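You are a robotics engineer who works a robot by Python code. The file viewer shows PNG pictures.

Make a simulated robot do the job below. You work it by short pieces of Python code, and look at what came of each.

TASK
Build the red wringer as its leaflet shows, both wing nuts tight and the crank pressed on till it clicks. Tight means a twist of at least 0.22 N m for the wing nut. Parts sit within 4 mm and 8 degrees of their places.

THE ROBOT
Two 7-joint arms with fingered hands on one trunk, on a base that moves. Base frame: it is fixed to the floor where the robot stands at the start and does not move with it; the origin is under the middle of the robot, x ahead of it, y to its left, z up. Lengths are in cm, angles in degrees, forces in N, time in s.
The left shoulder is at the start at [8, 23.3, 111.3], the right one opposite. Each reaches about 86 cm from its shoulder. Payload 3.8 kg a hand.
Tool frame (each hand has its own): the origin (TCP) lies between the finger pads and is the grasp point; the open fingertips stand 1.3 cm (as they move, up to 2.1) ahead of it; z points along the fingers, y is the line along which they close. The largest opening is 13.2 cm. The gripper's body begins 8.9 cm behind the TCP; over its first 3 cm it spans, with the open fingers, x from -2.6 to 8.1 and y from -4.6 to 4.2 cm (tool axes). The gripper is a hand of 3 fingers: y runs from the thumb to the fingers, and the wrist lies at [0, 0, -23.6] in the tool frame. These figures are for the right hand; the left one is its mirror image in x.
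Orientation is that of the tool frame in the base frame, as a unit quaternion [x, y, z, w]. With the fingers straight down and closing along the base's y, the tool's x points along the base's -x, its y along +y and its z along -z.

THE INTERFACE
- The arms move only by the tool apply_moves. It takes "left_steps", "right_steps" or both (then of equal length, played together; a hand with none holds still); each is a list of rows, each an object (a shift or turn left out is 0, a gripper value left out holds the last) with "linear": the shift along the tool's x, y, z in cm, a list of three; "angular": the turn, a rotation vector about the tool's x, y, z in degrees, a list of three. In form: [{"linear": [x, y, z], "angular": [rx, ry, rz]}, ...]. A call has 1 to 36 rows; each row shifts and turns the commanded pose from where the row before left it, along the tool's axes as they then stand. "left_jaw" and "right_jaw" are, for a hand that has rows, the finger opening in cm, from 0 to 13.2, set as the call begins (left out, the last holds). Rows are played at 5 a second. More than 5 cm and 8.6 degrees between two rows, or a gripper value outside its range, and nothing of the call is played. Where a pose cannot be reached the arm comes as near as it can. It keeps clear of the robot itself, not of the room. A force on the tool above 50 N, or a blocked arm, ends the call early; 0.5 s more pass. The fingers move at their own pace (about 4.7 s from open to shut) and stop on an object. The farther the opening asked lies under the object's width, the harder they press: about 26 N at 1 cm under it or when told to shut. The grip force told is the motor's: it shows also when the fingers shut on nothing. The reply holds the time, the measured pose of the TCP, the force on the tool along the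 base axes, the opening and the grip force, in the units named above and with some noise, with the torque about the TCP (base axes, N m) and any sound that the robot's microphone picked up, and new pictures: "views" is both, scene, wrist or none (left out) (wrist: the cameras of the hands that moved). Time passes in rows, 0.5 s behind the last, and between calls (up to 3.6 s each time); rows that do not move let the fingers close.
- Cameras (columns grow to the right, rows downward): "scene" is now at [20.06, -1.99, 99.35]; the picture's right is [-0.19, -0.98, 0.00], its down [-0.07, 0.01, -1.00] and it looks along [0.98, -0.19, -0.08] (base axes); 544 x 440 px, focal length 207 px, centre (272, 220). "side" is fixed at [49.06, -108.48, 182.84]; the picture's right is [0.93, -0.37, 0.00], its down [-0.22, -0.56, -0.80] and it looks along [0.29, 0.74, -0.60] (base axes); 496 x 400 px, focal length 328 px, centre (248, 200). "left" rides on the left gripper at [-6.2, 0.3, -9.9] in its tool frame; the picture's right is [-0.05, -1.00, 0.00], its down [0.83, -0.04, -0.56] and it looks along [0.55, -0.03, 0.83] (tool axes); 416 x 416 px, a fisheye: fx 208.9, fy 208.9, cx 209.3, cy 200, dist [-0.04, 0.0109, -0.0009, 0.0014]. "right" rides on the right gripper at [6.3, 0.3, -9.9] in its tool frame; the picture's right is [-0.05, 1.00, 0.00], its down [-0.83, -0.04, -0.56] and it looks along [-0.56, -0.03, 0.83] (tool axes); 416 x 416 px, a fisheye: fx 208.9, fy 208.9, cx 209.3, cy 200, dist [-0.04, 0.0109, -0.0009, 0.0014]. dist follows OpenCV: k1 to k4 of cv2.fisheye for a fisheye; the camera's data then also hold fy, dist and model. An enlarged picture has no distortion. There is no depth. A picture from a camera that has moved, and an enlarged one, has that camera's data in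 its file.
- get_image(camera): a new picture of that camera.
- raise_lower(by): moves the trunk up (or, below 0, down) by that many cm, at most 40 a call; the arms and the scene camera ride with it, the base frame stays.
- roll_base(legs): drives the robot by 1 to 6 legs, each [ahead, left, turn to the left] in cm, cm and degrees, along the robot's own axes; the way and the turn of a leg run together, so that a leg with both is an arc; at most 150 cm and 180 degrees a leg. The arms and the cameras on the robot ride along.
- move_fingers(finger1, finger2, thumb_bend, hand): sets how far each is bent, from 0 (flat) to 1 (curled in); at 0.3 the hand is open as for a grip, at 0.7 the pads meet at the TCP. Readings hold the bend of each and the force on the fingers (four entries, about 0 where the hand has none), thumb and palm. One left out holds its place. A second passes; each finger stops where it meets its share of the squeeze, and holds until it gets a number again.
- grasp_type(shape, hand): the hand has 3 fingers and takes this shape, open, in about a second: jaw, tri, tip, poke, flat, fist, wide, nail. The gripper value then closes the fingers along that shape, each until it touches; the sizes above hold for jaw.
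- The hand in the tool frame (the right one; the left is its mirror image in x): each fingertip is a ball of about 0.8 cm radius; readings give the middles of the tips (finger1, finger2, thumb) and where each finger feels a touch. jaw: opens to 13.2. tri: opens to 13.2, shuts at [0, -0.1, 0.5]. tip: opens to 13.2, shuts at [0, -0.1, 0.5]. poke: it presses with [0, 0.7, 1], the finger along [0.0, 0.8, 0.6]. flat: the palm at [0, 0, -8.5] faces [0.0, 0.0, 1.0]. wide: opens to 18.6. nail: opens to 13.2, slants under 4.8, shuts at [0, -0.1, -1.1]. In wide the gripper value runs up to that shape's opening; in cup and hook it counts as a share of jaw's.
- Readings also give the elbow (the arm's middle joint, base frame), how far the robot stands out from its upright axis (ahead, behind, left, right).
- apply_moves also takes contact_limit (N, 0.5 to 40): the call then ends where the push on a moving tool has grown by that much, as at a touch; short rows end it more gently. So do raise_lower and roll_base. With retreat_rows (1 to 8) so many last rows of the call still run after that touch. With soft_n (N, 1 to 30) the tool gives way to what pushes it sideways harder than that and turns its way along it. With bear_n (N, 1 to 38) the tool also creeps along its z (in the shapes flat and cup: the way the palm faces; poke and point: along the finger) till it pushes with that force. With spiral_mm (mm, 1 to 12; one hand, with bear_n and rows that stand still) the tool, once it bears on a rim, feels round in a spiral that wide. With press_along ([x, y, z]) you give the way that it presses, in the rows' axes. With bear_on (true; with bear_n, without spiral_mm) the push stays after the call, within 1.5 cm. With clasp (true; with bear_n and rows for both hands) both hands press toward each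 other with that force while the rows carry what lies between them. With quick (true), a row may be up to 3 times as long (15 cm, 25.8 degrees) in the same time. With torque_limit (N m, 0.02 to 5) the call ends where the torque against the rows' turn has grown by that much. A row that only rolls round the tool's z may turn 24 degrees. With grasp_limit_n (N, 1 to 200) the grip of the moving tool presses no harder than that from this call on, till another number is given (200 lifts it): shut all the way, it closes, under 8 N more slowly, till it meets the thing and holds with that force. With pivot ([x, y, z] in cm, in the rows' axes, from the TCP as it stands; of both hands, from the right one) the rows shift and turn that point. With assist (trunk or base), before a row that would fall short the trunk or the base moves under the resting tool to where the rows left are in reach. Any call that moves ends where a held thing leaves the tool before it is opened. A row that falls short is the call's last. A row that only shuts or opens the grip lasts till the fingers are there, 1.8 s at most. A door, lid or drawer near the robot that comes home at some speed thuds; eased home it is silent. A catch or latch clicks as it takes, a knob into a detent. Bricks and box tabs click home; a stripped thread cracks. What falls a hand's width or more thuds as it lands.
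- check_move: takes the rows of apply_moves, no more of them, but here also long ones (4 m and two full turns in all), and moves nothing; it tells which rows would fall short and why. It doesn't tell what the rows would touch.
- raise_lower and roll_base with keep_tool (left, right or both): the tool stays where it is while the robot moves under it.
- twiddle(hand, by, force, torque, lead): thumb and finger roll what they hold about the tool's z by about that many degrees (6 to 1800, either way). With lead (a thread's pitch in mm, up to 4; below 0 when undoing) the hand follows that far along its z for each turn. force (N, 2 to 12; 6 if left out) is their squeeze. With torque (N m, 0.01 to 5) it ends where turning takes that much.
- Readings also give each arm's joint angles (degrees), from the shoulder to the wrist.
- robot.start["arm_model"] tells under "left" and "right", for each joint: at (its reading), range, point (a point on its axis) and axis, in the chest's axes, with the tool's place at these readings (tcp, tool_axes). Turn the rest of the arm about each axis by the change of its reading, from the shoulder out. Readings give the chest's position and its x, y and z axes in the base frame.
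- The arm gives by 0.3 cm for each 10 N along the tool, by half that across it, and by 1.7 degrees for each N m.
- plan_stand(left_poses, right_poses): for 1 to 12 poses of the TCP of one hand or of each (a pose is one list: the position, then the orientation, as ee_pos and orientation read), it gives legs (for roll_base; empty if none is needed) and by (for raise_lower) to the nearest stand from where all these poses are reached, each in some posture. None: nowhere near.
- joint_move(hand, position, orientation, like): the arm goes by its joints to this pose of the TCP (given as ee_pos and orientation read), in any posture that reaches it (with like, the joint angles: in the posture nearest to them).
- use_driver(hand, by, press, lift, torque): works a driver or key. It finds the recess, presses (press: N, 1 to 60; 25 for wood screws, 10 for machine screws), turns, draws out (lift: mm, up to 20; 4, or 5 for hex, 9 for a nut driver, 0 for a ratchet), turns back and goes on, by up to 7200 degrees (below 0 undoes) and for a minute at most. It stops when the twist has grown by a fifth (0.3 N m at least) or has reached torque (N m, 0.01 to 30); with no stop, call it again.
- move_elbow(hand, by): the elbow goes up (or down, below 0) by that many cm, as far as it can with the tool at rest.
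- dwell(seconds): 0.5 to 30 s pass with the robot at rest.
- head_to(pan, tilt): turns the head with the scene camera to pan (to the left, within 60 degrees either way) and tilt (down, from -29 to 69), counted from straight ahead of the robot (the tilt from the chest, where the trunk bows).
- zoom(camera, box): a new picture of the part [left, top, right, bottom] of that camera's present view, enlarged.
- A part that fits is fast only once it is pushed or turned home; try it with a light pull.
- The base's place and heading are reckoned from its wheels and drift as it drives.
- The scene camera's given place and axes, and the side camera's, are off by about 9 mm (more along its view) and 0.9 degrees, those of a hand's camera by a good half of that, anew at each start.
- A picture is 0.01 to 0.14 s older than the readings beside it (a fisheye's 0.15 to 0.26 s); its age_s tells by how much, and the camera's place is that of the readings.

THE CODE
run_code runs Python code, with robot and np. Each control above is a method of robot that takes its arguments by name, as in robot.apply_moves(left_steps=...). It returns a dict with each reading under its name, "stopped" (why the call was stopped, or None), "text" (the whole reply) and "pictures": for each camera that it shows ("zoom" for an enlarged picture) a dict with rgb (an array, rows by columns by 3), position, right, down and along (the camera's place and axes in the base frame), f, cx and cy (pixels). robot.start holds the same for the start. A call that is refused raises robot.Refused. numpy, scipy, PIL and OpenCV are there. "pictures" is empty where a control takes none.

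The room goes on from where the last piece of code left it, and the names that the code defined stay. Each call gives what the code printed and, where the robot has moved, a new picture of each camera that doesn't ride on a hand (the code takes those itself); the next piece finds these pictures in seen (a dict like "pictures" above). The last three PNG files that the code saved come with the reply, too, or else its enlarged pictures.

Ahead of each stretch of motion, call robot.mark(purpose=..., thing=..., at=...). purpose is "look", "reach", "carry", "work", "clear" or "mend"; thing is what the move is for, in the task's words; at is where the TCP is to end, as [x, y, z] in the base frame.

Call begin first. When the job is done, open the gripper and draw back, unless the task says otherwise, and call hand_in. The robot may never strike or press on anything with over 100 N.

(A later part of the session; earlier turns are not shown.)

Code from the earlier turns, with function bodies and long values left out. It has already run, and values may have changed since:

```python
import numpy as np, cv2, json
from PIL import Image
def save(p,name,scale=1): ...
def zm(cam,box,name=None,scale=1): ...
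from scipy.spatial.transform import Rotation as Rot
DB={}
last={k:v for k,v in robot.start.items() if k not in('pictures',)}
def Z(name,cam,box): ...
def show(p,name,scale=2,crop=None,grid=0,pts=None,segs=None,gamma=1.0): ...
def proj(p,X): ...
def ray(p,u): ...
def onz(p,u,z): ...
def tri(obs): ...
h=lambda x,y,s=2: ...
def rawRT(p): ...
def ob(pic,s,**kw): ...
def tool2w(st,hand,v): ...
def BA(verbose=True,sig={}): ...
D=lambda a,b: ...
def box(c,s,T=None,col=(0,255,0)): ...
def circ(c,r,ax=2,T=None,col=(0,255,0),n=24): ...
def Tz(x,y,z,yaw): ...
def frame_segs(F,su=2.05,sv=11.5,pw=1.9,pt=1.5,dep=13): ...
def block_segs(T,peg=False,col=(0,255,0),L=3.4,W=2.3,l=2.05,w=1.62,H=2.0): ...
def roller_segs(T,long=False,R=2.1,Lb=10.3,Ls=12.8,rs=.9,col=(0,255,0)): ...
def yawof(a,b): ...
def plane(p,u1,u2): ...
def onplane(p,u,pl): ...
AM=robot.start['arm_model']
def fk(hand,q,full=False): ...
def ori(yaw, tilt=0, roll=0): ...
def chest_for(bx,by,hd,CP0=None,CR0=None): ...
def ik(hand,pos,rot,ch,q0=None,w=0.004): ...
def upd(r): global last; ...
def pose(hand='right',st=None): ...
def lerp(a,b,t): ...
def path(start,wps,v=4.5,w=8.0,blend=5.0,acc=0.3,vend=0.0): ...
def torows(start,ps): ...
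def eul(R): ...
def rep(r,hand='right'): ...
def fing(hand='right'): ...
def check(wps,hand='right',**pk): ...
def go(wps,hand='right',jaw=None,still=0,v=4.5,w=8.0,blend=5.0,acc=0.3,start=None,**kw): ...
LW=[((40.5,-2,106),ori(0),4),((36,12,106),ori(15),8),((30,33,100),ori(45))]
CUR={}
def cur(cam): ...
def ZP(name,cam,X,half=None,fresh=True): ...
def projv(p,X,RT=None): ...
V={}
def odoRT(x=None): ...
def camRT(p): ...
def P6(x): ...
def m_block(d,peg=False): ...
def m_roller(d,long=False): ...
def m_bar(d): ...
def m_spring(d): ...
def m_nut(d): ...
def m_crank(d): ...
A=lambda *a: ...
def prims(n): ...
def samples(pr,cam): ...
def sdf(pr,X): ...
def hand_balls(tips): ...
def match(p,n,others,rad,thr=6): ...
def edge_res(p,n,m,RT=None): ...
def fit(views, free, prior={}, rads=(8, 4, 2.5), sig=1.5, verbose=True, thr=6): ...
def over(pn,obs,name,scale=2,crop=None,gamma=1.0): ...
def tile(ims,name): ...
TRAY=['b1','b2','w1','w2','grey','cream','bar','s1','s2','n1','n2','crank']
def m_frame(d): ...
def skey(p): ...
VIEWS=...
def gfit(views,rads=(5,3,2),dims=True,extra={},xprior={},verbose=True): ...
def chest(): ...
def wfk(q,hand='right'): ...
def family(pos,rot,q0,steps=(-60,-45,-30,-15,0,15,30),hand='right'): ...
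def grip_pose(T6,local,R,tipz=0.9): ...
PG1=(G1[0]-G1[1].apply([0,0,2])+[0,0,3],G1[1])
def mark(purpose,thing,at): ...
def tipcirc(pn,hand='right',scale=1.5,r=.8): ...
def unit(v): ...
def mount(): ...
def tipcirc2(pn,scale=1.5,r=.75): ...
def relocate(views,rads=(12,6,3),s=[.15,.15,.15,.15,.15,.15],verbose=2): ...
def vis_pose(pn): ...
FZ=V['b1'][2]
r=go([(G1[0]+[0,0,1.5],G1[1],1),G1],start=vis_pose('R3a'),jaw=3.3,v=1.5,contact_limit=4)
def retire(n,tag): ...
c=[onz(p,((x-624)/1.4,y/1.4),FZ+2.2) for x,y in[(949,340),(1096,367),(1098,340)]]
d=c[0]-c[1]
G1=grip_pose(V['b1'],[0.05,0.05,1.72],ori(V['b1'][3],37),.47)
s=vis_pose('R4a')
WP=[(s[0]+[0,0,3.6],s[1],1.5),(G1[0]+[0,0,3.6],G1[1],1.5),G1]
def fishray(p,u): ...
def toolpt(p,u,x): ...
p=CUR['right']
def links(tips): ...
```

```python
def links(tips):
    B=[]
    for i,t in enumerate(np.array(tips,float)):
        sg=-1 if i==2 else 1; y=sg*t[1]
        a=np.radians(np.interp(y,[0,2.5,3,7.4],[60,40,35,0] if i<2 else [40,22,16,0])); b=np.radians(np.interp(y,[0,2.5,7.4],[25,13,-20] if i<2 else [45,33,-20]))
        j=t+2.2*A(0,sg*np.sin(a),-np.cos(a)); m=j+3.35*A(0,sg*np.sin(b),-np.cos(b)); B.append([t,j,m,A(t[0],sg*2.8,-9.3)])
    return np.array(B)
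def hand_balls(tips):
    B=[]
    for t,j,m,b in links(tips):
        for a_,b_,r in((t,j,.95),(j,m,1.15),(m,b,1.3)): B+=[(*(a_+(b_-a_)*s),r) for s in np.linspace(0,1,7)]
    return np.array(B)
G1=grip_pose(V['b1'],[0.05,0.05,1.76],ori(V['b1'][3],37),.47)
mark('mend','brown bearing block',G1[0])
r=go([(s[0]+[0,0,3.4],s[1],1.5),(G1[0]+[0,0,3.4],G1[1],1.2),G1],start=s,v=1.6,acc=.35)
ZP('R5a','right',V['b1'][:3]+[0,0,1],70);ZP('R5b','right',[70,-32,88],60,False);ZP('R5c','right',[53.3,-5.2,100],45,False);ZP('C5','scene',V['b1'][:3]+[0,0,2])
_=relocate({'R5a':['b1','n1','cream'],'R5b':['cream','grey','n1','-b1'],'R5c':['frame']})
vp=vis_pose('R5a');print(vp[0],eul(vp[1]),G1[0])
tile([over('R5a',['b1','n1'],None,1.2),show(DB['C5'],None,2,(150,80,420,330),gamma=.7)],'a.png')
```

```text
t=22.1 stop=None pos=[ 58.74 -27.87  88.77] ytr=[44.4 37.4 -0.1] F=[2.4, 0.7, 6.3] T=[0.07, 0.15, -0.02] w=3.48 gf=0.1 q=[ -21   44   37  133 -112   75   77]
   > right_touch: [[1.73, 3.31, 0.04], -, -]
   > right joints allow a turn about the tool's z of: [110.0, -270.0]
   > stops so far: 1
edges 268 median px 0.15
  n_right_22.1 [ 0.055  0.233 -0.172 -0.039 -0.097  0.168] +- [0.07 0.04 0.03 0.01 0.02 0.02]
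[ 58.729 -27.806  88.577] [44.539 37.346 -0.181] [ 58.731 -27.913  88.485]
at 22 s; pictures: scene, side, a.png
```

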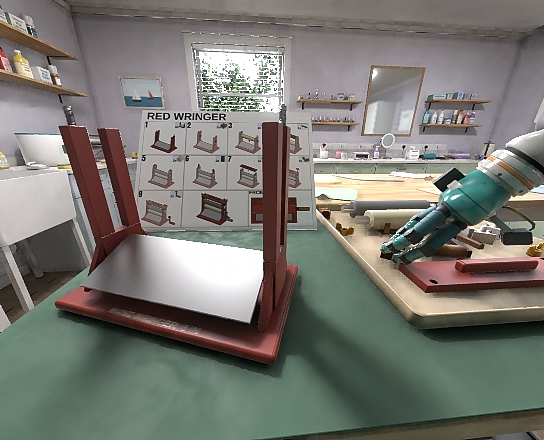

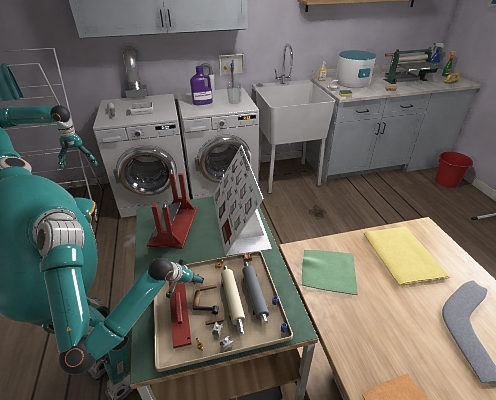

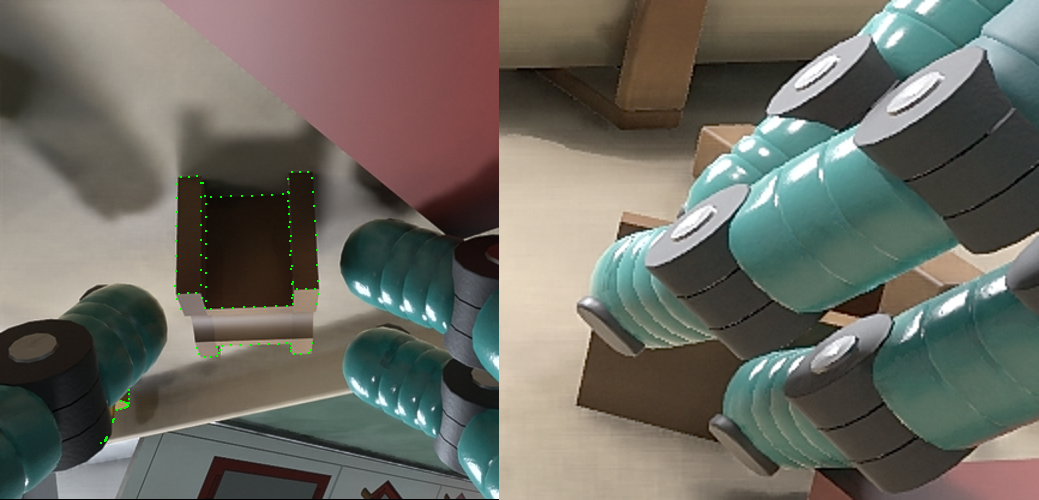

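```python
def rows(lst,hand='right',jaw=None,**kw):
    a={hand+'_steps':[{'linear':[float(x) for x in l[:3]],'angular':[float(x) for x in (l[3:] if len(l)>3 else [0,0,0])]} for l in lst],**kw}
    if jaw is not None: a[hand+'_jaw']=jaw
    r=upd(robot.apply_moves(**a)); rep(r,hand); return r
def rep(r,hand='right'):
    p,R=pose(hand)
    print(f"t={last['time']} pos={p} ytr={np.round(eul(R),1)} F={last[hand+'_force']} T={last[hand+'_torque']} w={last[hand+'_grip_width']} gf={last[hand+'_grip_force']} q={np.round(last[hand+'_joint angles']).astype(int)} el={np.round(last[hand+'_elbow'])}")
    for l in r.get('text','').split('\n'):
        k=l.split(':')[0]
        if l and k not in robot.start and 'joints allow' not in k and k!='stops so far': print('   >',l)
O=[0,0,0]
mark('reach','brown bearing block',G1[0])
r=rows([[0,-.12,0],O,O],jaw=0,grasp_limit_n=12); fing()
def shot(tag,X,static,hw=60):
    # hand-camera pictures: one of X, more of the static things for the hand's own pose
    ZP(tag,'right',X,hw); vs={}
    for i,(P_,obs,w_) in enumerate(static): ZP(tag+'_%d'%i,'right',P_,w_,False); vs[tag+'_%d'%i]=obs
    return vs
vs=shot('R6',V['b1'][:3]+[0,0,1],[([70,-32,88],['cream','grey','n1','-b1'],60),([53.3,-5.2,100],['frame'],45),([57,-36,88],['crank'],50)])
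relocate(vs); ZP('C6','scene',V['b1'][:3]+[0,0,2])
fit({'R6':['b1'],'C6':['b1','bar']},{'b1':range(6),'bar':[0,1,3]},rads=(12,6,3))
tile([over('R6',['b1'],None,1.2),over('C6',['b1','bar'],None,1.2,gamma=.7)],'a.png')
```

```text
t=23.2 pos=[ 58.78 -28.    88.51] ytr=[44.3 37.2 -0.2] F=[0.5, 0.2, 0.8] T=[0.03, 0.03, -0.02] w=2.05 gf=10.8 q=[ -21   44   36  133 -112   75   77] el=[ 23. -50.  98.]
   > left_mean force: [-0.17, -0.18, -0.26]
   > right_mean force: [0.17, 0.12, 0.87]
   > right_touch: [[1.1, 1.01, 0.58], [-0.94, 1.12, 0.68], [-0.05, -1.3, 0.37]]
   tips [[1.26, 1.74, 0.47], [-1.2, 1.79, 0.49], [-0.04, -2.12, 0.48]] bend [0.64, 0.64, 0.63] ff [0.9, 0.4, 0.0, 0.0, 1.4, 0.0]
edges 163 median px 0.1
  n_right_23.2 [-0.007  0.019  0.024  0.052 -0.132  0.182] +- [0.08 0.05 0.04 0.02 0.02 0.03]
edges 169 median px 0.17
  b1 [ 59.028 -27.854  86.361  47.073   0.082  -0.504] +- [0.01 0.01 0.01 0.24 0.22 0.25]
  bar [ 50.855 -38.464  86.349  -8.488   0.      0.   ] +- [0.05 0.01 0.28]
at 23 s; pictures: scene, side, a.png
```

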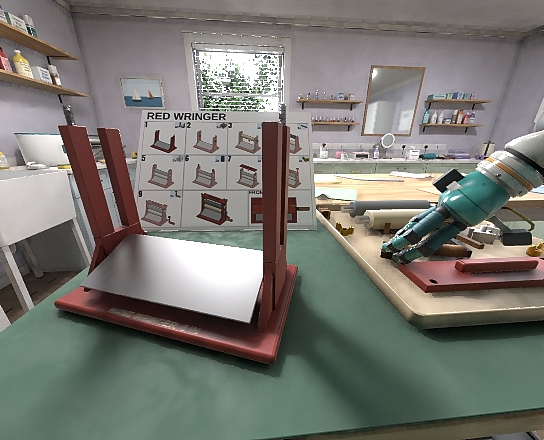

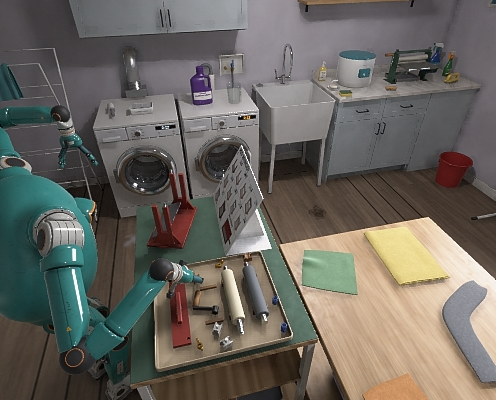

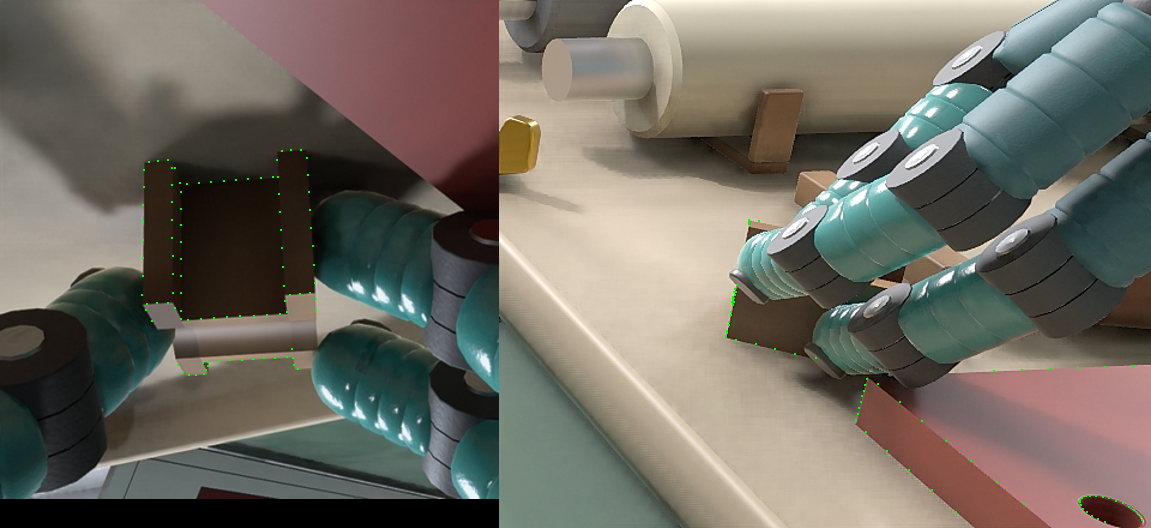

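```python
def jac(hand,q):
    p,R=fk(hand,q); J=np.zeros((6,7))
    for i in range(7):
        q2=np.array(q,float); q2[i]+=.01; p2,R2=fk(hand,q2); J[:3,i]=(p2-p)/100/np.radians(.01); J[3:,i]=Rot.from_matrix(R2@R.T).as_rotvec()/np.radians(.01)
    return p,R,J
def track(q,ps,ch=None,hand='right',k=0.0,qn=None,pw=1):
    ch=ch or chest(); q=np.array(q,float); rg=np.array(AM[hand]['range']); out=[]
    for P_ in ps:
        pt=ch[1].T@(P_[0]-ch[0]); Rt=ch[1].T@P_[1].as_matrix()
        for it in range(4):
            p,R,J=jac(hand,q); e=np.concatenate([(pt-p)/100,Rot.from_matrix(Rt@R.T).as_rotvec()])
            Ji=J.T@np.linalg.inv(J@J.T+1e-4*np.eye(6)); dq=np.degrees(Ji@e)
            if k and it==0:
                d=(rg.mean(1) if qn is None else np.array(qn))-q; hf=(rg[:,1]-rg[:,0])/2
                dq+=(np.eye(7)-Ji@J)@(k*d*np.abs(d/hf)**(pw-1))
            q=np.clip(q+dq,rg[:,0],rg[:,1])
        out.append(q.copy())
    return np.array(out)
q0=DB['R2a']['state']['right_joint angles']; ps=path(pose('right',DB['R2a']['state']),[((59.5,-24,110),ori(37,15),8),PG1],3.2,6)
st0=robot.start; ch0=(np.array(st0['chest position']),np.array(st0['chest axes']).T); psL=path(pose('left',st0),LW)
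ps3=path(s,[(s[0]+[0,0,3.4],s[1],1.5),(G1[0]+[0,0,3.4],G1[1],1.2),G1],1.6)
for k in(0,.02,.1): print(k,np.round(track(q0,ps,k=k)[-1]),np.round(track(st0['left_joint angles'],psL,ch0,'left',k=k)[-1]),np.round(track([-11.7,49.4,30,124.9,-112.3,74.9,78],ps3,k=k)[-1]))
print('true [-13 53 38 128 -105 80 81] [128 117 -81 140 -63 95 6] [-21 44 37 133 -112 75 77]')
```

```text
0 [ 55. 128. -82. 131. -70.  10.  74.] [132. 116. -84. 140. -63.  95.   7.] [ -21.   44.   36.  133. -112.   75.   77.]
0.02 [ 49. 128. -77. 131. -63.   9.  69.] [120. 117. -72. 139. -62.  94.   6.] [ -24.   47.   35.  133. -111.   71.   79.]
0.1 [ 36. 129. -67. 130. -36.   5.  44.] [ 88. 120. -42. 138. -58.  89.   3.] [ -30.   55.   34.  133. -109.   62.   82.]
true [-13 53 38 128 -105 80 81] [128 117 -81 140 -63 95 6] [-21 44 37 133 -112 75 77]
at 23 s; pictures: none, as the robot has not moved
```

```python
def FT(p): R,t=P6(V['frame']); return t+R@np.array(p,float)
def FI(p): R,t=P6(V['frame']); return (np.array(p,float)-t)@R
def armclear(q,hand='right'):
    p,R,pts=wfk(q,hand); X=np.concatenate([np.linspace(pts[1],pts[3],15),np.linspace(pts[3],pts[5],15)])
    return sdf(prims('frame')+[('box',[0,0,-6],[6,26,12+BARON*7],0,0)]*1,FI(X)).min()
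BARON=0
def sim(wps,hand='right',n=7,q=None,start=None,**pk):
    q=last[hand+'_joint angles'] if q is None else q
    ps=path(start or pose(hand),wps,**pk); Q=track(q,ps,hand=hand)
    for i in sorted(set(np.linspace(0,len(Q)-1,n+1)[1:].astype(int))):
        p,R,pts=wfk(Q[i],hand); print(i,np.round(Q[i]).astype(int),'el',np.round(pts[3]),'err',round(np.linalg.norm(p-ps[i][0]),1),'clear',round(armclear(Q[i],hand),1))
    return Q[-1]
FY=V['frame'][3]; SV=V['d_frame'][1]; s=pose()
WP=[(s[0]+[1,0,9],s[1],5),((66,-17,113),ori(85,28),12),(FT([0.3,SV,3.8]),ori(FY+180,37))]
sim(WP); check(WP)
```

```text
2 [ -17   53   46  134 -101   83   84] el [ 28. -52. 101.] err 0.0 clear 9.0
4 [ -5  70  43 125 -87  88  80] el [ 36. -52. 108.] err 0.0 clear 9.0
7 [ 27  93   8 108 -65  84  62] el [ 45. -49. 120.] err 0.0 clear 9.0
9 [ 60  83 -19 100 -65  93  54] el [ 51. -43. 119.] err 0.0 clear 9.0
12 [ 77  61 -29  84 -69 103  40] el [ 57. -31. 117.] err 0.0 clear 9.0
14 [ 86  47 -35  67 -71 108  25] el [ 58. -22. 117.] err 0.0 clear 9.0
17 [ 97  32 -41  41 -75 113   3] el [ 57. -12. 120.] err 0.0 clear 9.0
18 rows: every row is in reach
right fingertips at the last pose, as now bent (base frame): [[64.0, 13.1, 109.2], [62.3, 13.9, 110.7], [65.0, 16.9, 110.0]]
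at 23 s; pictures: scene, side
```

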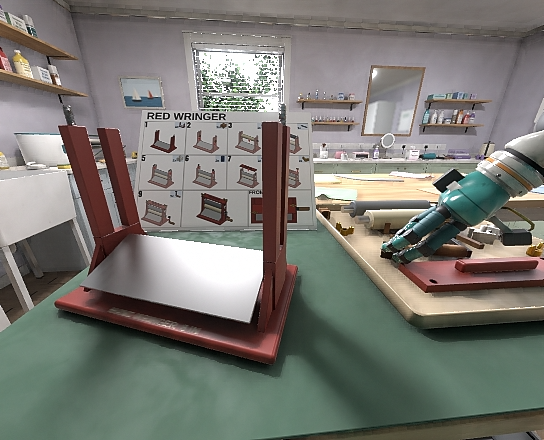

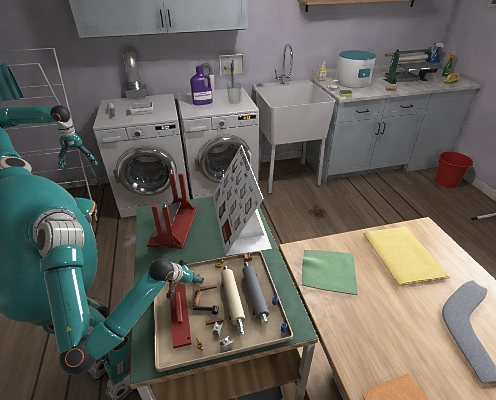

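```python
def inhand(obj,vp):
    R,t=P6(V[obj]); return vp[1].inv().apply(t-vp[0]),vp[1].inv()*Rot.from_matrix(R)
def tool_for(H,pos,R):
    Rt=R*H[1].inv(); return np.array(pos,float)-Rt.apply(H[0]),Rt
def setobj(obj,H,tp): V[obj]=np.concatenate([tp[0]+tp[1].apply(H[0]),(tp[1]*H[1]).as_euler('ZYX',degrees=True)])
RZ=lambda a:Rot.from_euler('z',a,degrees=True)
H=inhand('b1',vis_pose('R6')); print(H[0],H[1].as_euler('ZYX',degrees=True))
E=tool_for(H,FT([0.05,SV,1.0]),RZ(FY+180))
WP=[(s[0]+[0.3,0,9],s[1],5),((66,-17,113),ori(85,28),12),(E[0]+[.6,-.8,3],E[1],2.5),E]
mark('carry','brown bearing block',tool_for(H,FT([0,SV,-13.18]),RZ(FY+180))[0])
r=go(WP,v=4,w=7.5); fing()
def look_held(tag,obj,H,side,static=['frame'],hw=60,dof=range(6),rads=(14,8,4,2.5),zc=0,cams=('scene','side'),pic=True):
    setobj(obj,H,pose()); X=V[obj][:3]+[0,0,zc]
    ZP(tag,'right',X,hw); ZP(tag+'w','right',FT([0,side*SV,-5]),110,False); ZP(tag+'o','right',FT([0,-side*SV,-5]),50,False)
    relocate({tag+k:static+['-'+obj] for k in('','w','o')},verbose=0); setobj(obj,H,vis_pose(tag))
    vs={tag:[obj]+['-'+o for o in static]}
    for c in cams: ZP(tag+c,c,X); vs[tag+c]=vs[tag]
    if 'scene' in cams: relocate({tag+'scene':static+['-'+obj]},(5,3),.04,0)
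    fit(vs,{obj:dof},{obj:(V[obj].copy(),[.3,.3,.3,3,3,3])},rads)
    vp=vis_pose(tag); H2=inhand(obj,vp)
    print('in frame',FI(V[obj][:3]),'ang',(V[obj][3]-V['frame'][3]+90)%180-90,V[obj][4:],'vis-read',vp[0]-pose()[0],'dH',H2[0]-H[0],np.degrees((H2[1]*H[1].inv()).as_rotvec()))
    if pic: tile([over(k,[obj]+static,None,1.2,gamma=.7) if k==tag else over(k,[obj]+static,None,2.2,(DB[k]['rgb'].shape[1]//2-90,DB[k]['rgb'].shape[0]//2-112,DB[k]['rgb'].shape[1]//2+90,DB[k]['rgb'].shape[0]//2+112),gamma=.7) for k in vs],'a.png')
    return H2,vp
H,vp=look_held('R7','b1',H,1)
```

```text
[ 1.022 -0.156  1.701] [ 176.487  -37.229 -178.268]
t=27.7 pos=[ 63.86  14.7  109.5 ] ytr=[149.9  37.6   0.5] F=[0.3, -0.7, -0.8] T=[-0.04, -0.02, 0.02] w=1.76 gf=11.8 q=[ 97  36 -51  46 -65 107   6] el=[ 57. -14. 120.]
   > right_touch: [[1.12, 1.03, 0.52], [-0.9, 1.31, 1.2], [0.03, -1.12, 0.45]]
   tips [[1.26, 1.74, 0.47], [-1.22, 1.51, 0.48], [0.02, -1.66, 0.31]] bend [0.65, 0.66, 0.64] ff [7.5, 3.6, 0.0, 0.0, 10.2, 0.1]
edges 121 median px 0.56
  b1 [ 64.108  14.797 107.478 149.353   2.865  -9.6  ] +- [0.02 0.01 0.01 0.33 0.25 0.3 ]
in frame [ 0.195 11.398  0.853] ang -3.1931639419354383 [ 2.865 -9.6  ] vis-read [ 0.124 -0.229 -0.088] dH [ 0.111 -0.202 -0.137] [ 9.577  2.968 -3.375]
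at 28 s; pictures: scene, side, a.png
```

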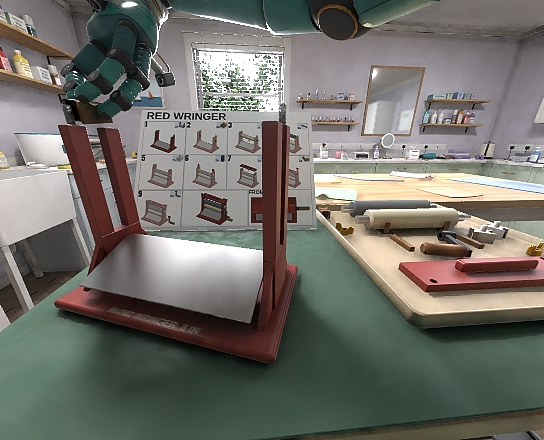

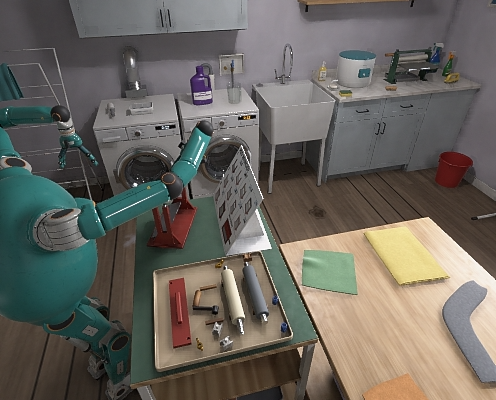

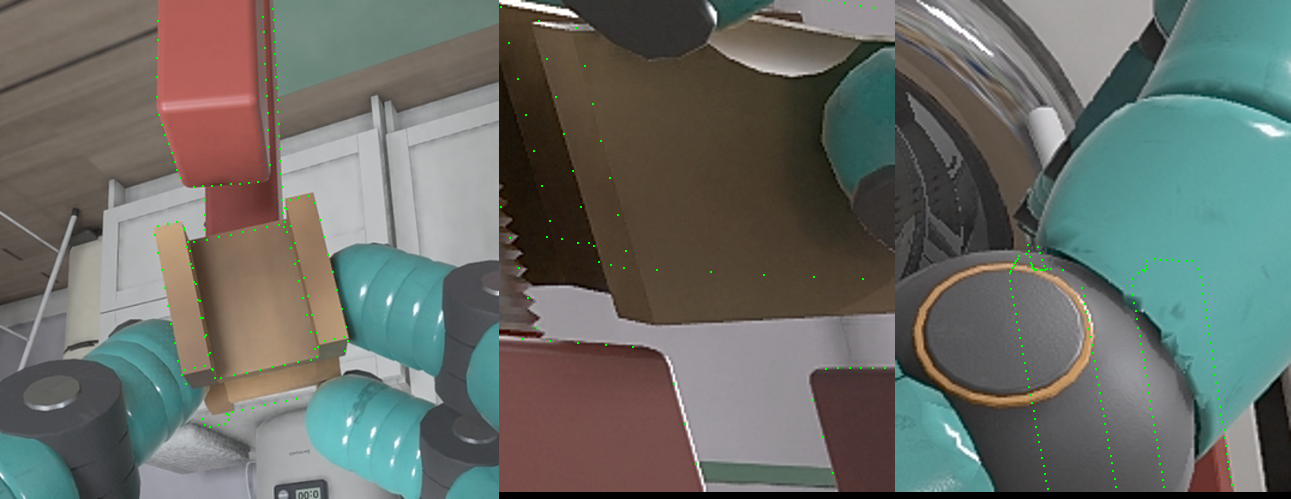

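```python
def score(vs,obj):
    sc=0;tot=0
    for pn,obs in vs.items():
        ot=[o.lstrip('-') for o in obs]; m=match(DB[pn],obj,ot,2.5); m0=match(DB[pn],obj,ot,2.5,-1)
        if m: sc+=np.exp(-.5*(edge_res(DB[pn],obj,m)/.8)**2).sum()
        if m0: tot+=len(m0[0])
    return sc,tot
def multifit(vs,obj,n=14,sd=(.12,.12,.12,3,5,4),dof=range(6),rads=(16,9,5,2.5),extra={},xp={}):
    x0=V[obj].copy(); rng=np.random.default_rng(0); best=(-1,None); mask=np.isin(np.arange(6),list(dof))
    for i in range(n):
        base=x0 if i<n*.6 else best[1]
        V[obj]=base+(rng.normal(size=6)*sd*mask*(1 if i<n*.6 else .4) if i else 0)
        try: fit(vs,{obj:dof},{obj:(base,[.4,.4,.4,8,8,8])},rads,verbose=0)
        except Exception as e: continue
        sc=score(vs,obj)
        if sc[0]>best[0]: best=(sc[0],V[obj].copy(),sc[1])
    V[obj]=best[1]; print('score %.0f of %d'%(best[0],best[2]),V[obj])
ZP('R7scene','scene',V['b1'][:3]+[0,0,0],60)
relocate({'R7scene':['frame','-b1']},(5,3),.04,2)
vs={'R7':['b1','-frame'],'R7scene':['b1','-frame']}
V['b1'][4]+=6; multifit(vs,'b1')
print(FI(V['b1'][:3]))
tile([over('R7',['b1','frame'],None,1.3,gamma=.7),over('R7scene',['b1','frame'],None,1.3,gamma=.6)],'a.png')
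```

```text
edges 120 median px 0.4
  n_scene_27.7 [ 0.013  0.001 -0.007  0.008 -0.001 -0.018] +- [0.04 0.03 0.04 0.03 0.02 0.03]
score 107 of 171 [ 64.119  14.782 107.35  149.874   7.1    -9.95 ]
[ 0.211 11.389  0.724]
at 28 s; pictures: a.png
```

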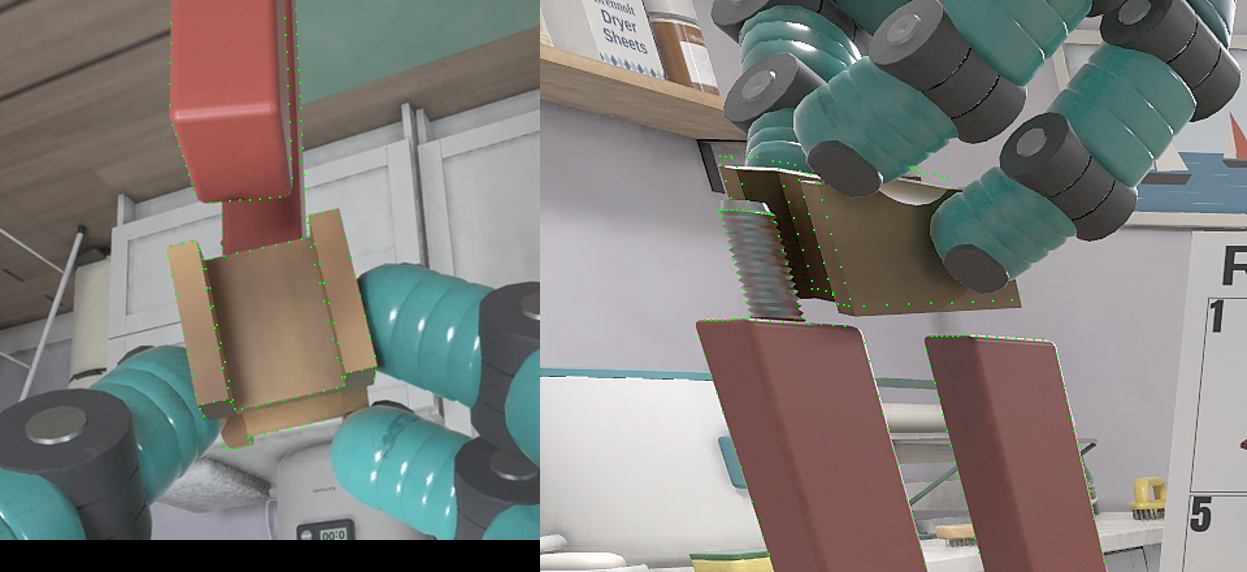

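```python
def jointfit(vs,obj,rads=(10,6,4,2.5),dof=range(6),verbose=2,xf={},xp={}):
    free={obj:dof,**xf}; pr={obj:(V[obj].copy(),[.4,.4,.4,6,6,6]),**xp}
    for p in vs:
        k=skey(DB[p])
        if k: V.setdefault(k,np.zeros(6)); free[k]=range(6); pr[k]=(0,.03 if DB[p]['cam']=='scene' else .14)
    return fit(vs,free,pr,rads,verbose=verbose)
print(V['n_right_27.7'])
V['n_right_27.7'][4]-=.14; V['b1'][2]-=.14
vs={'R7':['b1','frame'],'R7scene':['b1','frame'],'R7w':['frame','-b1'],'R7o':['frame']}
jointfit(vs,'b1'); jointfit(vs,'b1',(5,3,2)); print(score({k:vs[k] for k in('R7','R7scene')},'b1'),FI(V['b1'][:3]))
tile([over('R7',['b1','frame'],None,1.1,gamma=.7),over('R7scene',['b1','frame'],None,1.6,(100,60,420,340),gamma=.6),over('R7o',['frame'],None,1.1)],'a.png')
```

```text
[-0.012  0.042  0.017  0.077 -0.141 -0.049]
edges 681 median px 0.34
  b1 [ 64.085  14.794 107.203 150.999   7.346  -9.531] +- [0.01 0.01 0.01 0.24 0.2  0.22]
  n_right_27.7 [-0.001  0.245  0.229  0.    -0.253  0.048] +- [0.06 0.06 0.04 0.02 0.02 0.02]
  n_scene_27.7 [ 0.012 -0.002 -0.     0.004 -0.01  -0.014] +- [0.03 0.03 0.03 0.02 0.02 0.02]
edges 678 median px 0.31
  b1 [ 64.088  14.791 107.202 150.908   7.369  -9.583] +- [0.02 0.01 0.01 0.25 0.21 0.22]
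  n_right_27.7 [ 0.035  0.19   0.208  0.016 -0.248  0.037] +- [0.06 0.06 0.05 0.02 0.02 0.02]
  n_scene_27.7 [ 0.009 -0.003  0.003  0.004 -0.012 -0.011] +- [0.03 0.03 0.03 0.02 0.02 0.02]
(np.float64(153.60145730498965), 179) [ 0.179 11.383  0.576]
at 28 s; pictures: a.png
```

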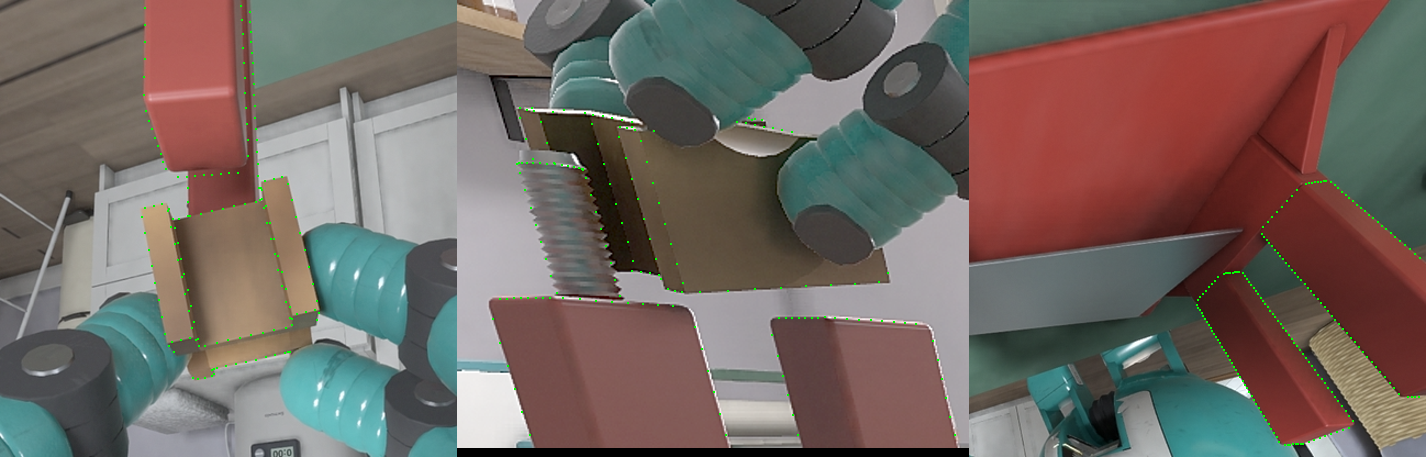

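```python
for k in('R3a','R3b','R3c'): VIEWS.pop(k)
V['bar_new']=V['bar'].copy(); V['bar'][:]=[51.0,-38.52,FZ,-8.03,0,0]
V['b1@1']=A(58.932,-27.786,FZ,44.318,0,0)
VIEWS.update({'R4a':['n1','cream','-b1@1'],'R4b':['cream','grey','n1'],'R4c':['frame'],'R4d':['b1@1'],'C4b':['b1@1','n1','bar'],'R6_0':['cream','grey'],'R6_1':['frame'],'R6_2':['crank']})
for k in('S3','RC','CT2','C1d','CF1','CF2','S0L'): VIEWS.pop(k)
fr0=V['frame'].copy()
gfit(VIEWS,(5,3,2.5),extra={'odo':range(3)},xprior={'odo':(0,.3)},verbose=0)
for k in V:
    if k.startswith(('cam_','n_r','frame','b1','odo','d_frame','bar')): print(k,V[k])
FZ=V['b2'][2]; FY=V['frame'][3]; SV=V['d_frame'][1]
V['b1'][:3]+=V['frame'][:3]-fr0[:3]
relocate({'R7scene':['frame','-b1']},(8,5,3),.04,0); relocate({k:['frame','-b1'] for k in('R7','R7w','R7o')},(14,8,4,2.5))
b=V['b1'].copy(); fit({'R7scene':['b1','-frame']},{'b1':range(6)},{'b1':(b,[.05,.05,.05,1,1,1])},(5,3,2)); print('scene',FI(V['b1'][:3])); bs=V['b1'].copy()
V['b1'][2]+=.14; fit({'R7':['b1','-frame']},{'b1':range(6)},{'b1':(V['b1'].copy(),[.1,.1,.1,1,1,1])},(10,5,3,2)); print('hand',FI(V['b1'][:3]))
H=inhand('b1',vis_pose('R7')); tp=tool_for(H,bs[:3],Rot.from_matrix(P6(bs)[0])); print(tp[0],eul(tp[1]),pose()[0],eul(pose()[1]))
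```

```text
cam_side [ 0.08  -0.298  0.369 -0.261 -0.045 -0.09 ]
cam_scene [-0.348  0.441 -0.246 -0.073  0.751  0.709]
cam_left [-0.053 -0.038  0.209  0.176 -0.331  0.645]
cam_right [-0.009 -0.097 -0.187  0.055 -0.056 -0.377]
odo [ 0.108 -0.173 -0.148]
d_frame [ 2.047 11.49   1.959  1.397 13.167  1.846]
frame [ 58.617   4.683 106.692 -27.477   0.      0.   ]
b1 [ 64.088  14.791 107.202 150.908   7.369  -9.583]
bar [ 50.923 -38.562  86.437  -8.032   0.      0.   ]
n_right_0.0 [ 0.034  0.051  0.022 -0.067  0.152  0.111]
n_right_4.5 [-0.06  -0.033  0.018  0.088 -0.078 -0.231]
n_right_14.2 [-0.036  0.006  0.008 -0.049 -0.128  0.048]
n_right_17.4 [ 0.145 -0.036 -0.105 -0.028  0.106  0.003]
n_right_20.0 [ 0.009 -0.036 -0.05  -0.047  0.03  -0.033]
b1@0 [ 64.026 -26.157  86.44   45.613   0.      0.   ]
n_right_22.1 [ 0.055  0.233 -0.172 -0.039 -0.097  0.168]
n_right_23.2 [ 0.032 -0.003  0.002  0.071 -0.013  0.097]
n_right_27.7 [ 0.035  0.19   0.208  0.016 -0.248  0.037]
bar_new [ 50.855 -38.464  86.349  -8.488   0.      0.   ]
b1@1 [ 58.865 -27.838  86.429  44.28    0.      0.   ]
edges 395 median px 0.28
  n_right_27.7 [ 0.038  0.04   0.004  0.221 -0.003 -0.019] +- [0.06 0.08 0.04 0.02 0.02 0.03]
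edges 64 median px 0.09
  b1 [ 64.024  14.697 107.252 150.833   7.196  -9.652] +- [0.04 0.02 0.01 0.37 0.28 0.37]
scene [ 0.176 11.379  0.561]
edges 102 median px 0.11
  b1 [ 64.091  14.617 107.433 150.998   7.34   -9.593] +- [0.02 0.02 0.01 0.31 0.26 0.25]
hand [ 0.272 11.339  0.742]
[ 63.787  14.466 109.348] [149.774  37.676   0.331] [ 63.86  14.7  109.5 ] [149.909  37.574   0.452]
at 28 s; pictures: none, as the robot has not moved
```

```python
V['b1']=bs.copy()
E=tool_for(H,FT([0,SV,0.3]),RZ(FY+180)); E2=tool_for(H,FT([0,SV,-13.1]),RZ(FY+180)); print(E[0],eul(E[1]))
check([E,E2],v=2,w=3,blend=.1); sim([E,E2],v=2,w=3,blend=.1,n=5)
def handclear(tp,objs=['frame'],tips=None):
    tips=last['right_fingertips'] if tips is None else tips; out={}
    B=[]
    for t,j,m,b in links(tips):
        B.append(np.array([(*(a_+(b_-a_)*s),r) for a_,b_,r in((t,j,.8),(j,m,.9),(m,b,1.05)) for s in np.linspace(0,1,7)]))
    body=np.array([(x,y,z,0) for x in np.linspace(-2.7,2.7,7) for y in np.linspace(-4.6,4.4,13) for z in(-8.7,-10,-12,-14)])
    cam=np.array([(x,y,z,0) for x in np.linspace(3,8.1,8) for y in(-1.4,0,1.4) for z in(-8.9,-11)]+[(x,y,z,0) for x in(9,10,11) for y in(-1.4,0,1.4) for z in(-12,-14)])
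    back=np.array([(x,y,z,0) for x in(-3.5,-4.5,-5.5) for y in(-.8,0,.8) for z in(-12,-13.5,-15)]+[(0,0,z,3.6) for z in(-15,-18,-21)]+[(0,0,-23.6,4.2)])
    for nm,b in zip(('f1','f2','th','body','cam','back'),B+[body,cam,back]):
        X=tp[0]+tp[1].apply(b[:,:3]); d=[]
        for o in objs: R,t=P6(V[o]); d.append((round(float((sdf(prims(o),(X-t)@R)-b[:,3]).min()),2),o))
        out[nm]=min(d) if len(objs)>1 else d[0][0]
    return out
def pathclear(ps,objs=['frame'],tips=None):
    c=[handclear(p,objs,tips) for p in ps]; print({k:min(x[k] for x in c) for k in c[0]})
pathclear([lerp(E,E2,t) for t in np.linspace(0,1,30)])
```

```text
[ 64.086  14.832 109.106] [151.497  44.699  10.111]
14 rows: right hand would fall short: row 11, 14 (row 11: the arm is stretched; short by 1.9 cm and 0.0 degrees; the last pose is in reach with the trunk moved by -15.0 cm; with assist the robot looks for a place from which the rows are in reach)
right fingertips at the last pose, as now bent (base frame): [[63.9, 13.0, 94.9], [62.6, 14.2, 96.5], [64.9, 16.4, 95.2]]
2 [ 99  32 -52  36 -64 112   3] el [ 57. -11. 121.] err 0.0 clear 9.0
5 [105  21 -56   8 -64 115  -8] el [ 54.  -5. 122.] err 1.8 clear 9.0
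7 [102  20 -59   7 -64 115 -12] el [ 53.  -5. 120.] err 1.1 clear 9.0
10 [ 98  18 -61   6 -65 115 -16] el [ 53.  -5. 117.] err 0.4 clear 9.0
13 [ 95  17 -61   6 -65 112 -18] el [ 53.  -5. 116.] err 0.7 clear 7.2
{'f1': 0.49, 'f2': -0.15, 'th': 0.66, 'body': 1.34, 'cam': 5.52, 'back': 2.35}
at 28 s; pictures: scene, side
```

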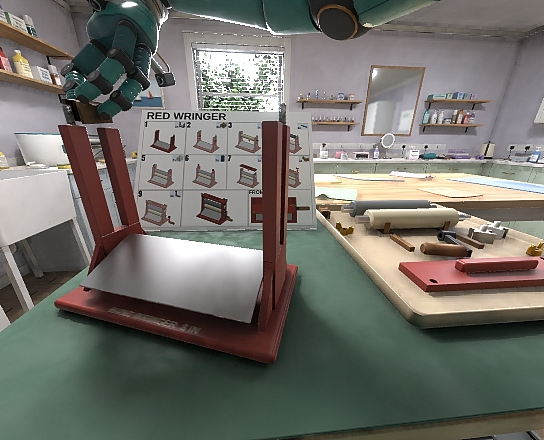

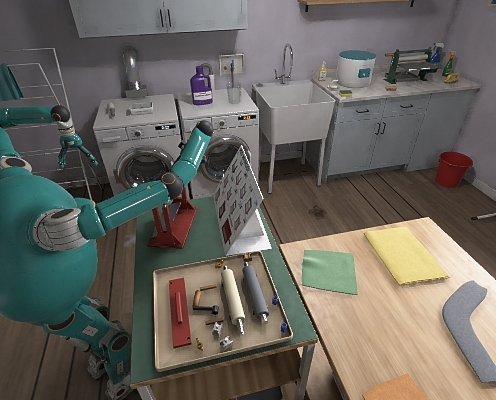

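```python
def Robj(n): return Rot.from_matrix(P6(V[n])[0])
Rb=Rot.from_euler('ZYX',[FY+180,4.3,-3.8],degrees=True)
E=tool_for(H,FT([0,SV,0.35])-Rb.apply([0,0,.15])*[1,1,0],Rb); print(eul(E[1])); sim([E],v=1,w=3,n=1)
r=go([E],start=tp,v=.5,w=2.5,acc=.5,still=1); fing()
def look_held(tag,obj,H,side,static=['frame'],hw=60,dof=range(6),rads=(14,8,4,2.5),zc=1,cams=('scene',),pic=True,guess=None,shw=55):
    setobj(obj,H,guess or pose()); X=V[obj][:3]+[0,0,zc]
    ZP(tag,'right',X,hw); ZP(tag+'w','right',FT([0,side*SV,-5]),110,False); ZP(tag+'o','right',FT([0,-side*SV,-5]),50,False)
    hv={tag+k:static+['-'+obj] for k in('','w','o')}
    relocate(hv,verbose=0); setobj(obj,H,vis_pose(tag))
    vs={tag:[obj]+['-'+o for o in static]}
    fit(vs,{obj:dof},{obj:(V[obj].copy(),[.2,.2,.2,3,3,3])},rads,verbose=0)
    for c in cams: ZP(tag+c,c,X,shw if c=='scene' else None); vs[tag+c]=vs[tag]
    jointfit({**hv,**{k:[obj]+static for k in vs}},obj,(7,4,2.5),dof,verbose=0)
    vp=vis_pose(tag); H2=inhand(obj,vp)
    print('scores',[np.round(score({k:vs[k]},obj)).astype(int) for k in vs],'in frame',FI(V[obj][:3]),'ang',round((V[obj][3]-V['frame'][3]+90)%180-90,2),V[obj][4:],'\n vis-read',vp[0]-pose()[0],'dH',H2[0]-H[0],np.degrees((H2[1]*H[1].inv()).as_rotvec()))
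    if pic: tile([over(k,[obj]+static,None,1.1,gamma=.7) if k==tag else over(k,[obj]+static,None,1.5,(DB[k]['rgb'].shape[1]//2-150,DB[k]['rgb'].shape[0]//2-150,DB[k]['rgb'].shape[1]//2+150,DB[k]['rgb'].shape[0]//2+150),gamma=.7) for k in vs],'a.png')
    return H2,vp
H,vp=look_held('R8','b1',H,1)
```

```text
[151.034  40.442   6.218]
4 [101  30 -53  31 -65 114   1] el [ 56. -10. 121.] err 0.0 clear 9.0
t=28.9 pos=[ 64.15  15.01 109.2 ] ytr=[151.3  40.2   6.4] F=[0.0, 0.6, 0.2] T=[0.02, 0.02, 0.01] w=1.76 gf=11.7 q=[103  27 -54  24 -66 116  -2] el=[ 55.  -8. 122.]
   > right_touch: [[1.08, 1.1, 0.57], [-0.87, 1.29, 1.21], [0.13, -1.04, 0.39]]
   tips [[1.26, 1.74, 0.47], [-1.25, 1.43, 0.52], [0.02, -1.66, 0.31]] bend [0.65, 0.66, 0.64] ff [7.5, 3.5, 0.0, 0.0, 10.3, 0.0]
scores [array([ 92, 102]), array([51, 58])] in frame [ 0.138 11.685  0.385] ang 0.24 [ 4.592 -3.813] 
 vis-read [-0.107 -0.083 -0.025] dH [ 0.024  0.01  -0.045] [-0.23  -0.033 -0.253]
at 29 s; pictures: scene, side, a.png
```

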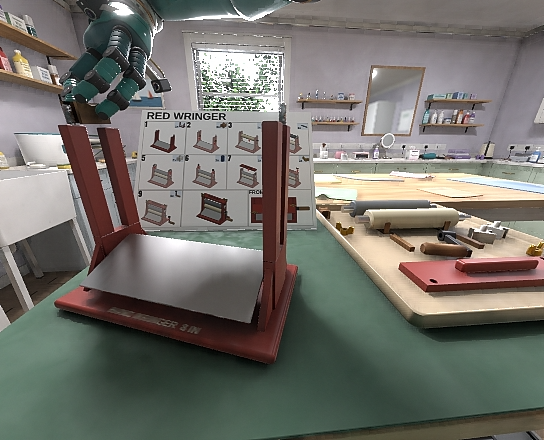

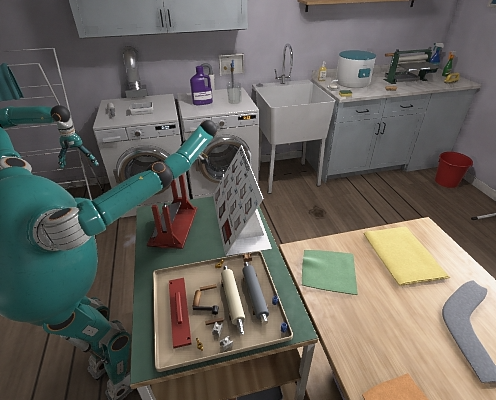

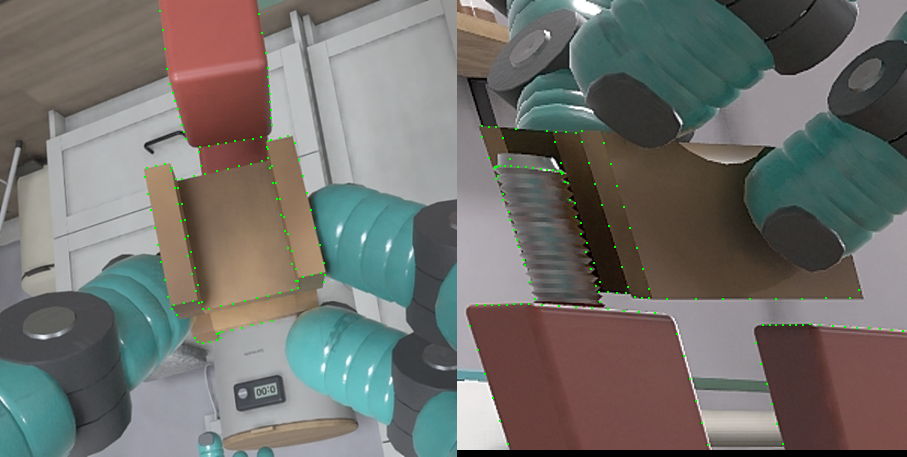

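```python
Rb=Rot.from_euler('ZYX',[FY+180,4.6,-3.8],degrees=True)
E=tool_for(H,FT([0,SV,0.25])-Rb.apply([0,0,.15])*[1,1,0],Rb)
r=go([E],start=vp,v=.3,w=2.5,acc=1,still=2)
H,vp=look_held('R9','b1',H,1,pic=False); Image.new('RGB',(8,8)).save('a.png')
```

```text
t=29.6 pos=[ 64.08  15.07 109.12] ytr=[151.1  40.3   6.4] F=[-0.1, -0.3, 0.5] T=[0.02, -0.01, -0.01] w=1.76 gf=11.8 q=[102  28 -53  27 -66 115  -1] el=[ 56.  -9. 122.]
   > left_mean force: [0.18, -0.23, -0.01]
   > right_mean force: [0.0, 0.11, 0.1]
   > right_touch: [[1.08, 1.14, 0.49], [-0.88, 1.29, 1.16], [0.12, -1.14, 0.44]]
scores [array([86, 98]), array([54, 59])] in frame [ 0.012 11.484  0.239] ang 0.09 [ 4.282 -3.613] 
 vis-read [-0.198 -0.287 -0.084] dH [-0.034 -0.008  0.035] [ 0.201 -0.323  0.258]
at 30 s; pictures: scene, side, a.png
```

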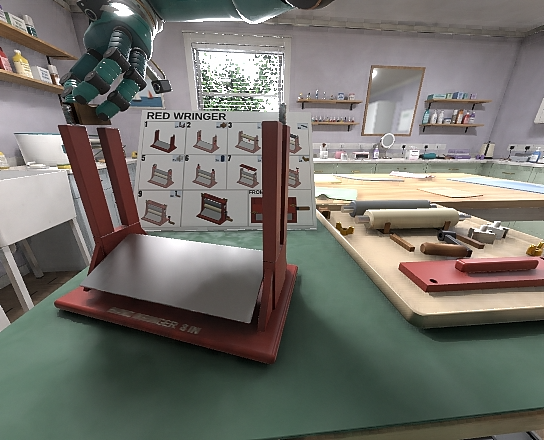

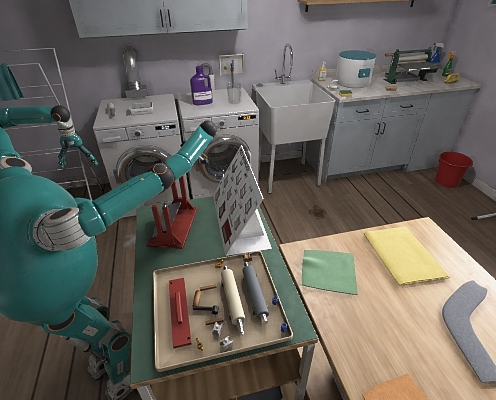

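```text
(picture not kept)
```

```python
E=tool_for(H,FT([0,SV,-1.1])-Rb.apply([0,0,.55])*[1,1,0],Rb)
r=go([E],start=vp,v=.3,w=2.5,acc=1,still=2,contact_limit=3); fing()
H,vp=look_held('R10','b1',H,1)
```

```text
t=31.2 pos=[ 64.1   15.04 107.91] ytr=[150.7  39.8   6.3] F=[0.6, -1.2, 1.0] T=[0.01, -0.03, 0.0] w=1.76 gf=11.8 q=[100  30 -53  31 -66 113   1] el=[ 56. -10. 121.]
   > left_mean force: [-0.1, 0.13, -0.36]
   > right_mean force: [0.01, -0.29, -0.03]
   > right_touch: [[1.05, 1.14, 0.51], [-0.89, 1.31, 1.24], [0.13, -1.01, 0.43]]
   tips [[1.26, 1.74, 0.47], [-1.25, 1.43, 0.52], [0.02, -1.66, 0.31]] bend [0.65, 0.66, 0.64] ff [7.5, 3.7, 0.0, 0.1, 10.2, 0.1]
scores [array([75, 81]), array([48, 58])] in frame [ 0.035 11.497 -1.043] ang -0.4 [ 4.989 -3.706] 
 vis-read [-0.206 -0.251 -0.152] dH [ 0.001 -0.     0.006] [ 0.042  0.23  -0.009]
at 31 s; pictures: scene, side, a.png
```

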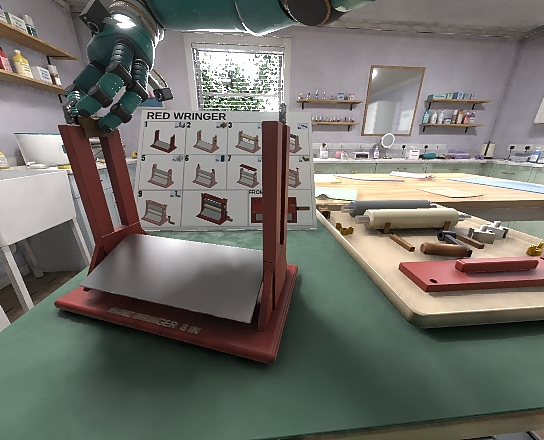

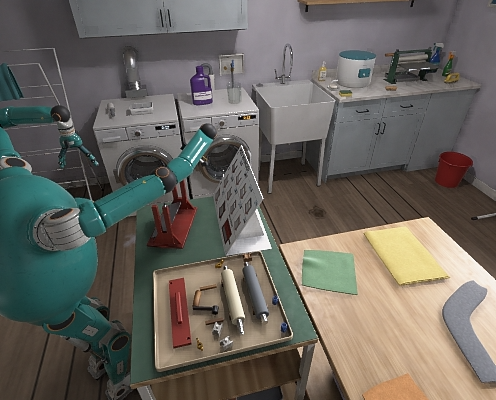

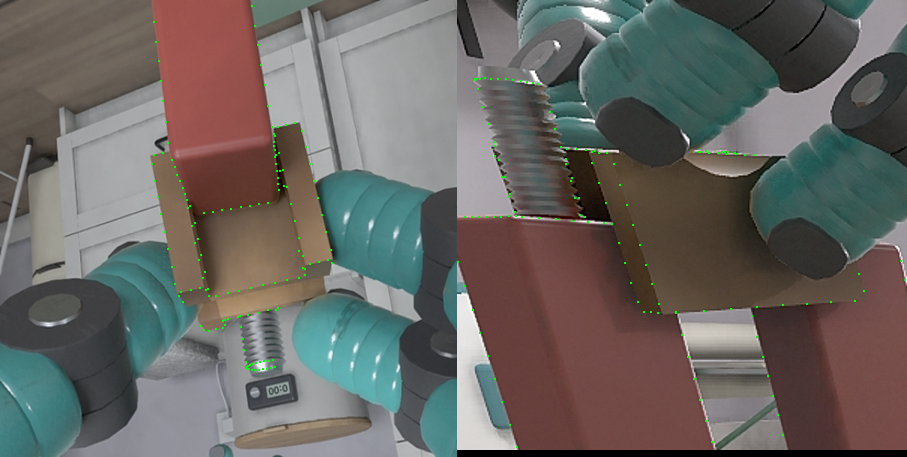

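```python
print(FI(vp[0]+vp[1].apply(last['right_fingertips']))-[0,SV,0])
Rb=Rot.from_euler('ZYX',[FY+180,3.2,-2.7],degrees=True)
def slotpose(H,side,z,Rb): return tool_for(H,FT([0,side*SV,z])-Rb.apply([0,0,min(1.1,max(0,-z/2))])*[1,1,0],Rb)
Es=[slotpose(H,1,z,Rb) for z in(-1.8,-3.6,-13.1)]
print(FI(Es[1][0]+Es[1][1].apply(last['right_fingertips']))-[0,SV,0]); sim(Es,start=vp,v=1,n=5,blend=.1)
pathclear([lerp(Es[0],Es[2],t) for t in np.linspace(0,1,30)])
```

```text
[[ 0.625 -1.969  0.099]
 [-1.322 -1.422  1.618]
 [-0.108  1.539  0.634]]
[[ 0.699 -1.9   -2.443]
 [-1.203 -1.337 -0.873]
 [-0.038  1.612 -1.946]]
2 [ 99  28 -53  29 -66 113  -1] el [ 56. -10. 120.] err 0.0 clear 9.0
5 [ 96  28 -54  30 -66 111  -2] el [ 56. -10. 118.] err 0.0 clear 9.0
8 [ 93  28 -54  31 -67 109  -4] el [ 56. -10. 116.] err 0.0 clear 8.6
11 [ 91  27 -55  30 -68 107  -6] el [ 56. -10. 115.] err 0.0 clear 7.1
14 [ 90  26 -56  28 -69 106  -8] el [ 56. -10. 114.] err 0.0 clear 6.2
{'f1': 0.49, 'f2': -0.16, 'th': 0.61, 'body': 0.8, 'cam': 5.21, 'back': 1.93}
at 31 s; pictures: none, as the robot has not moved
```

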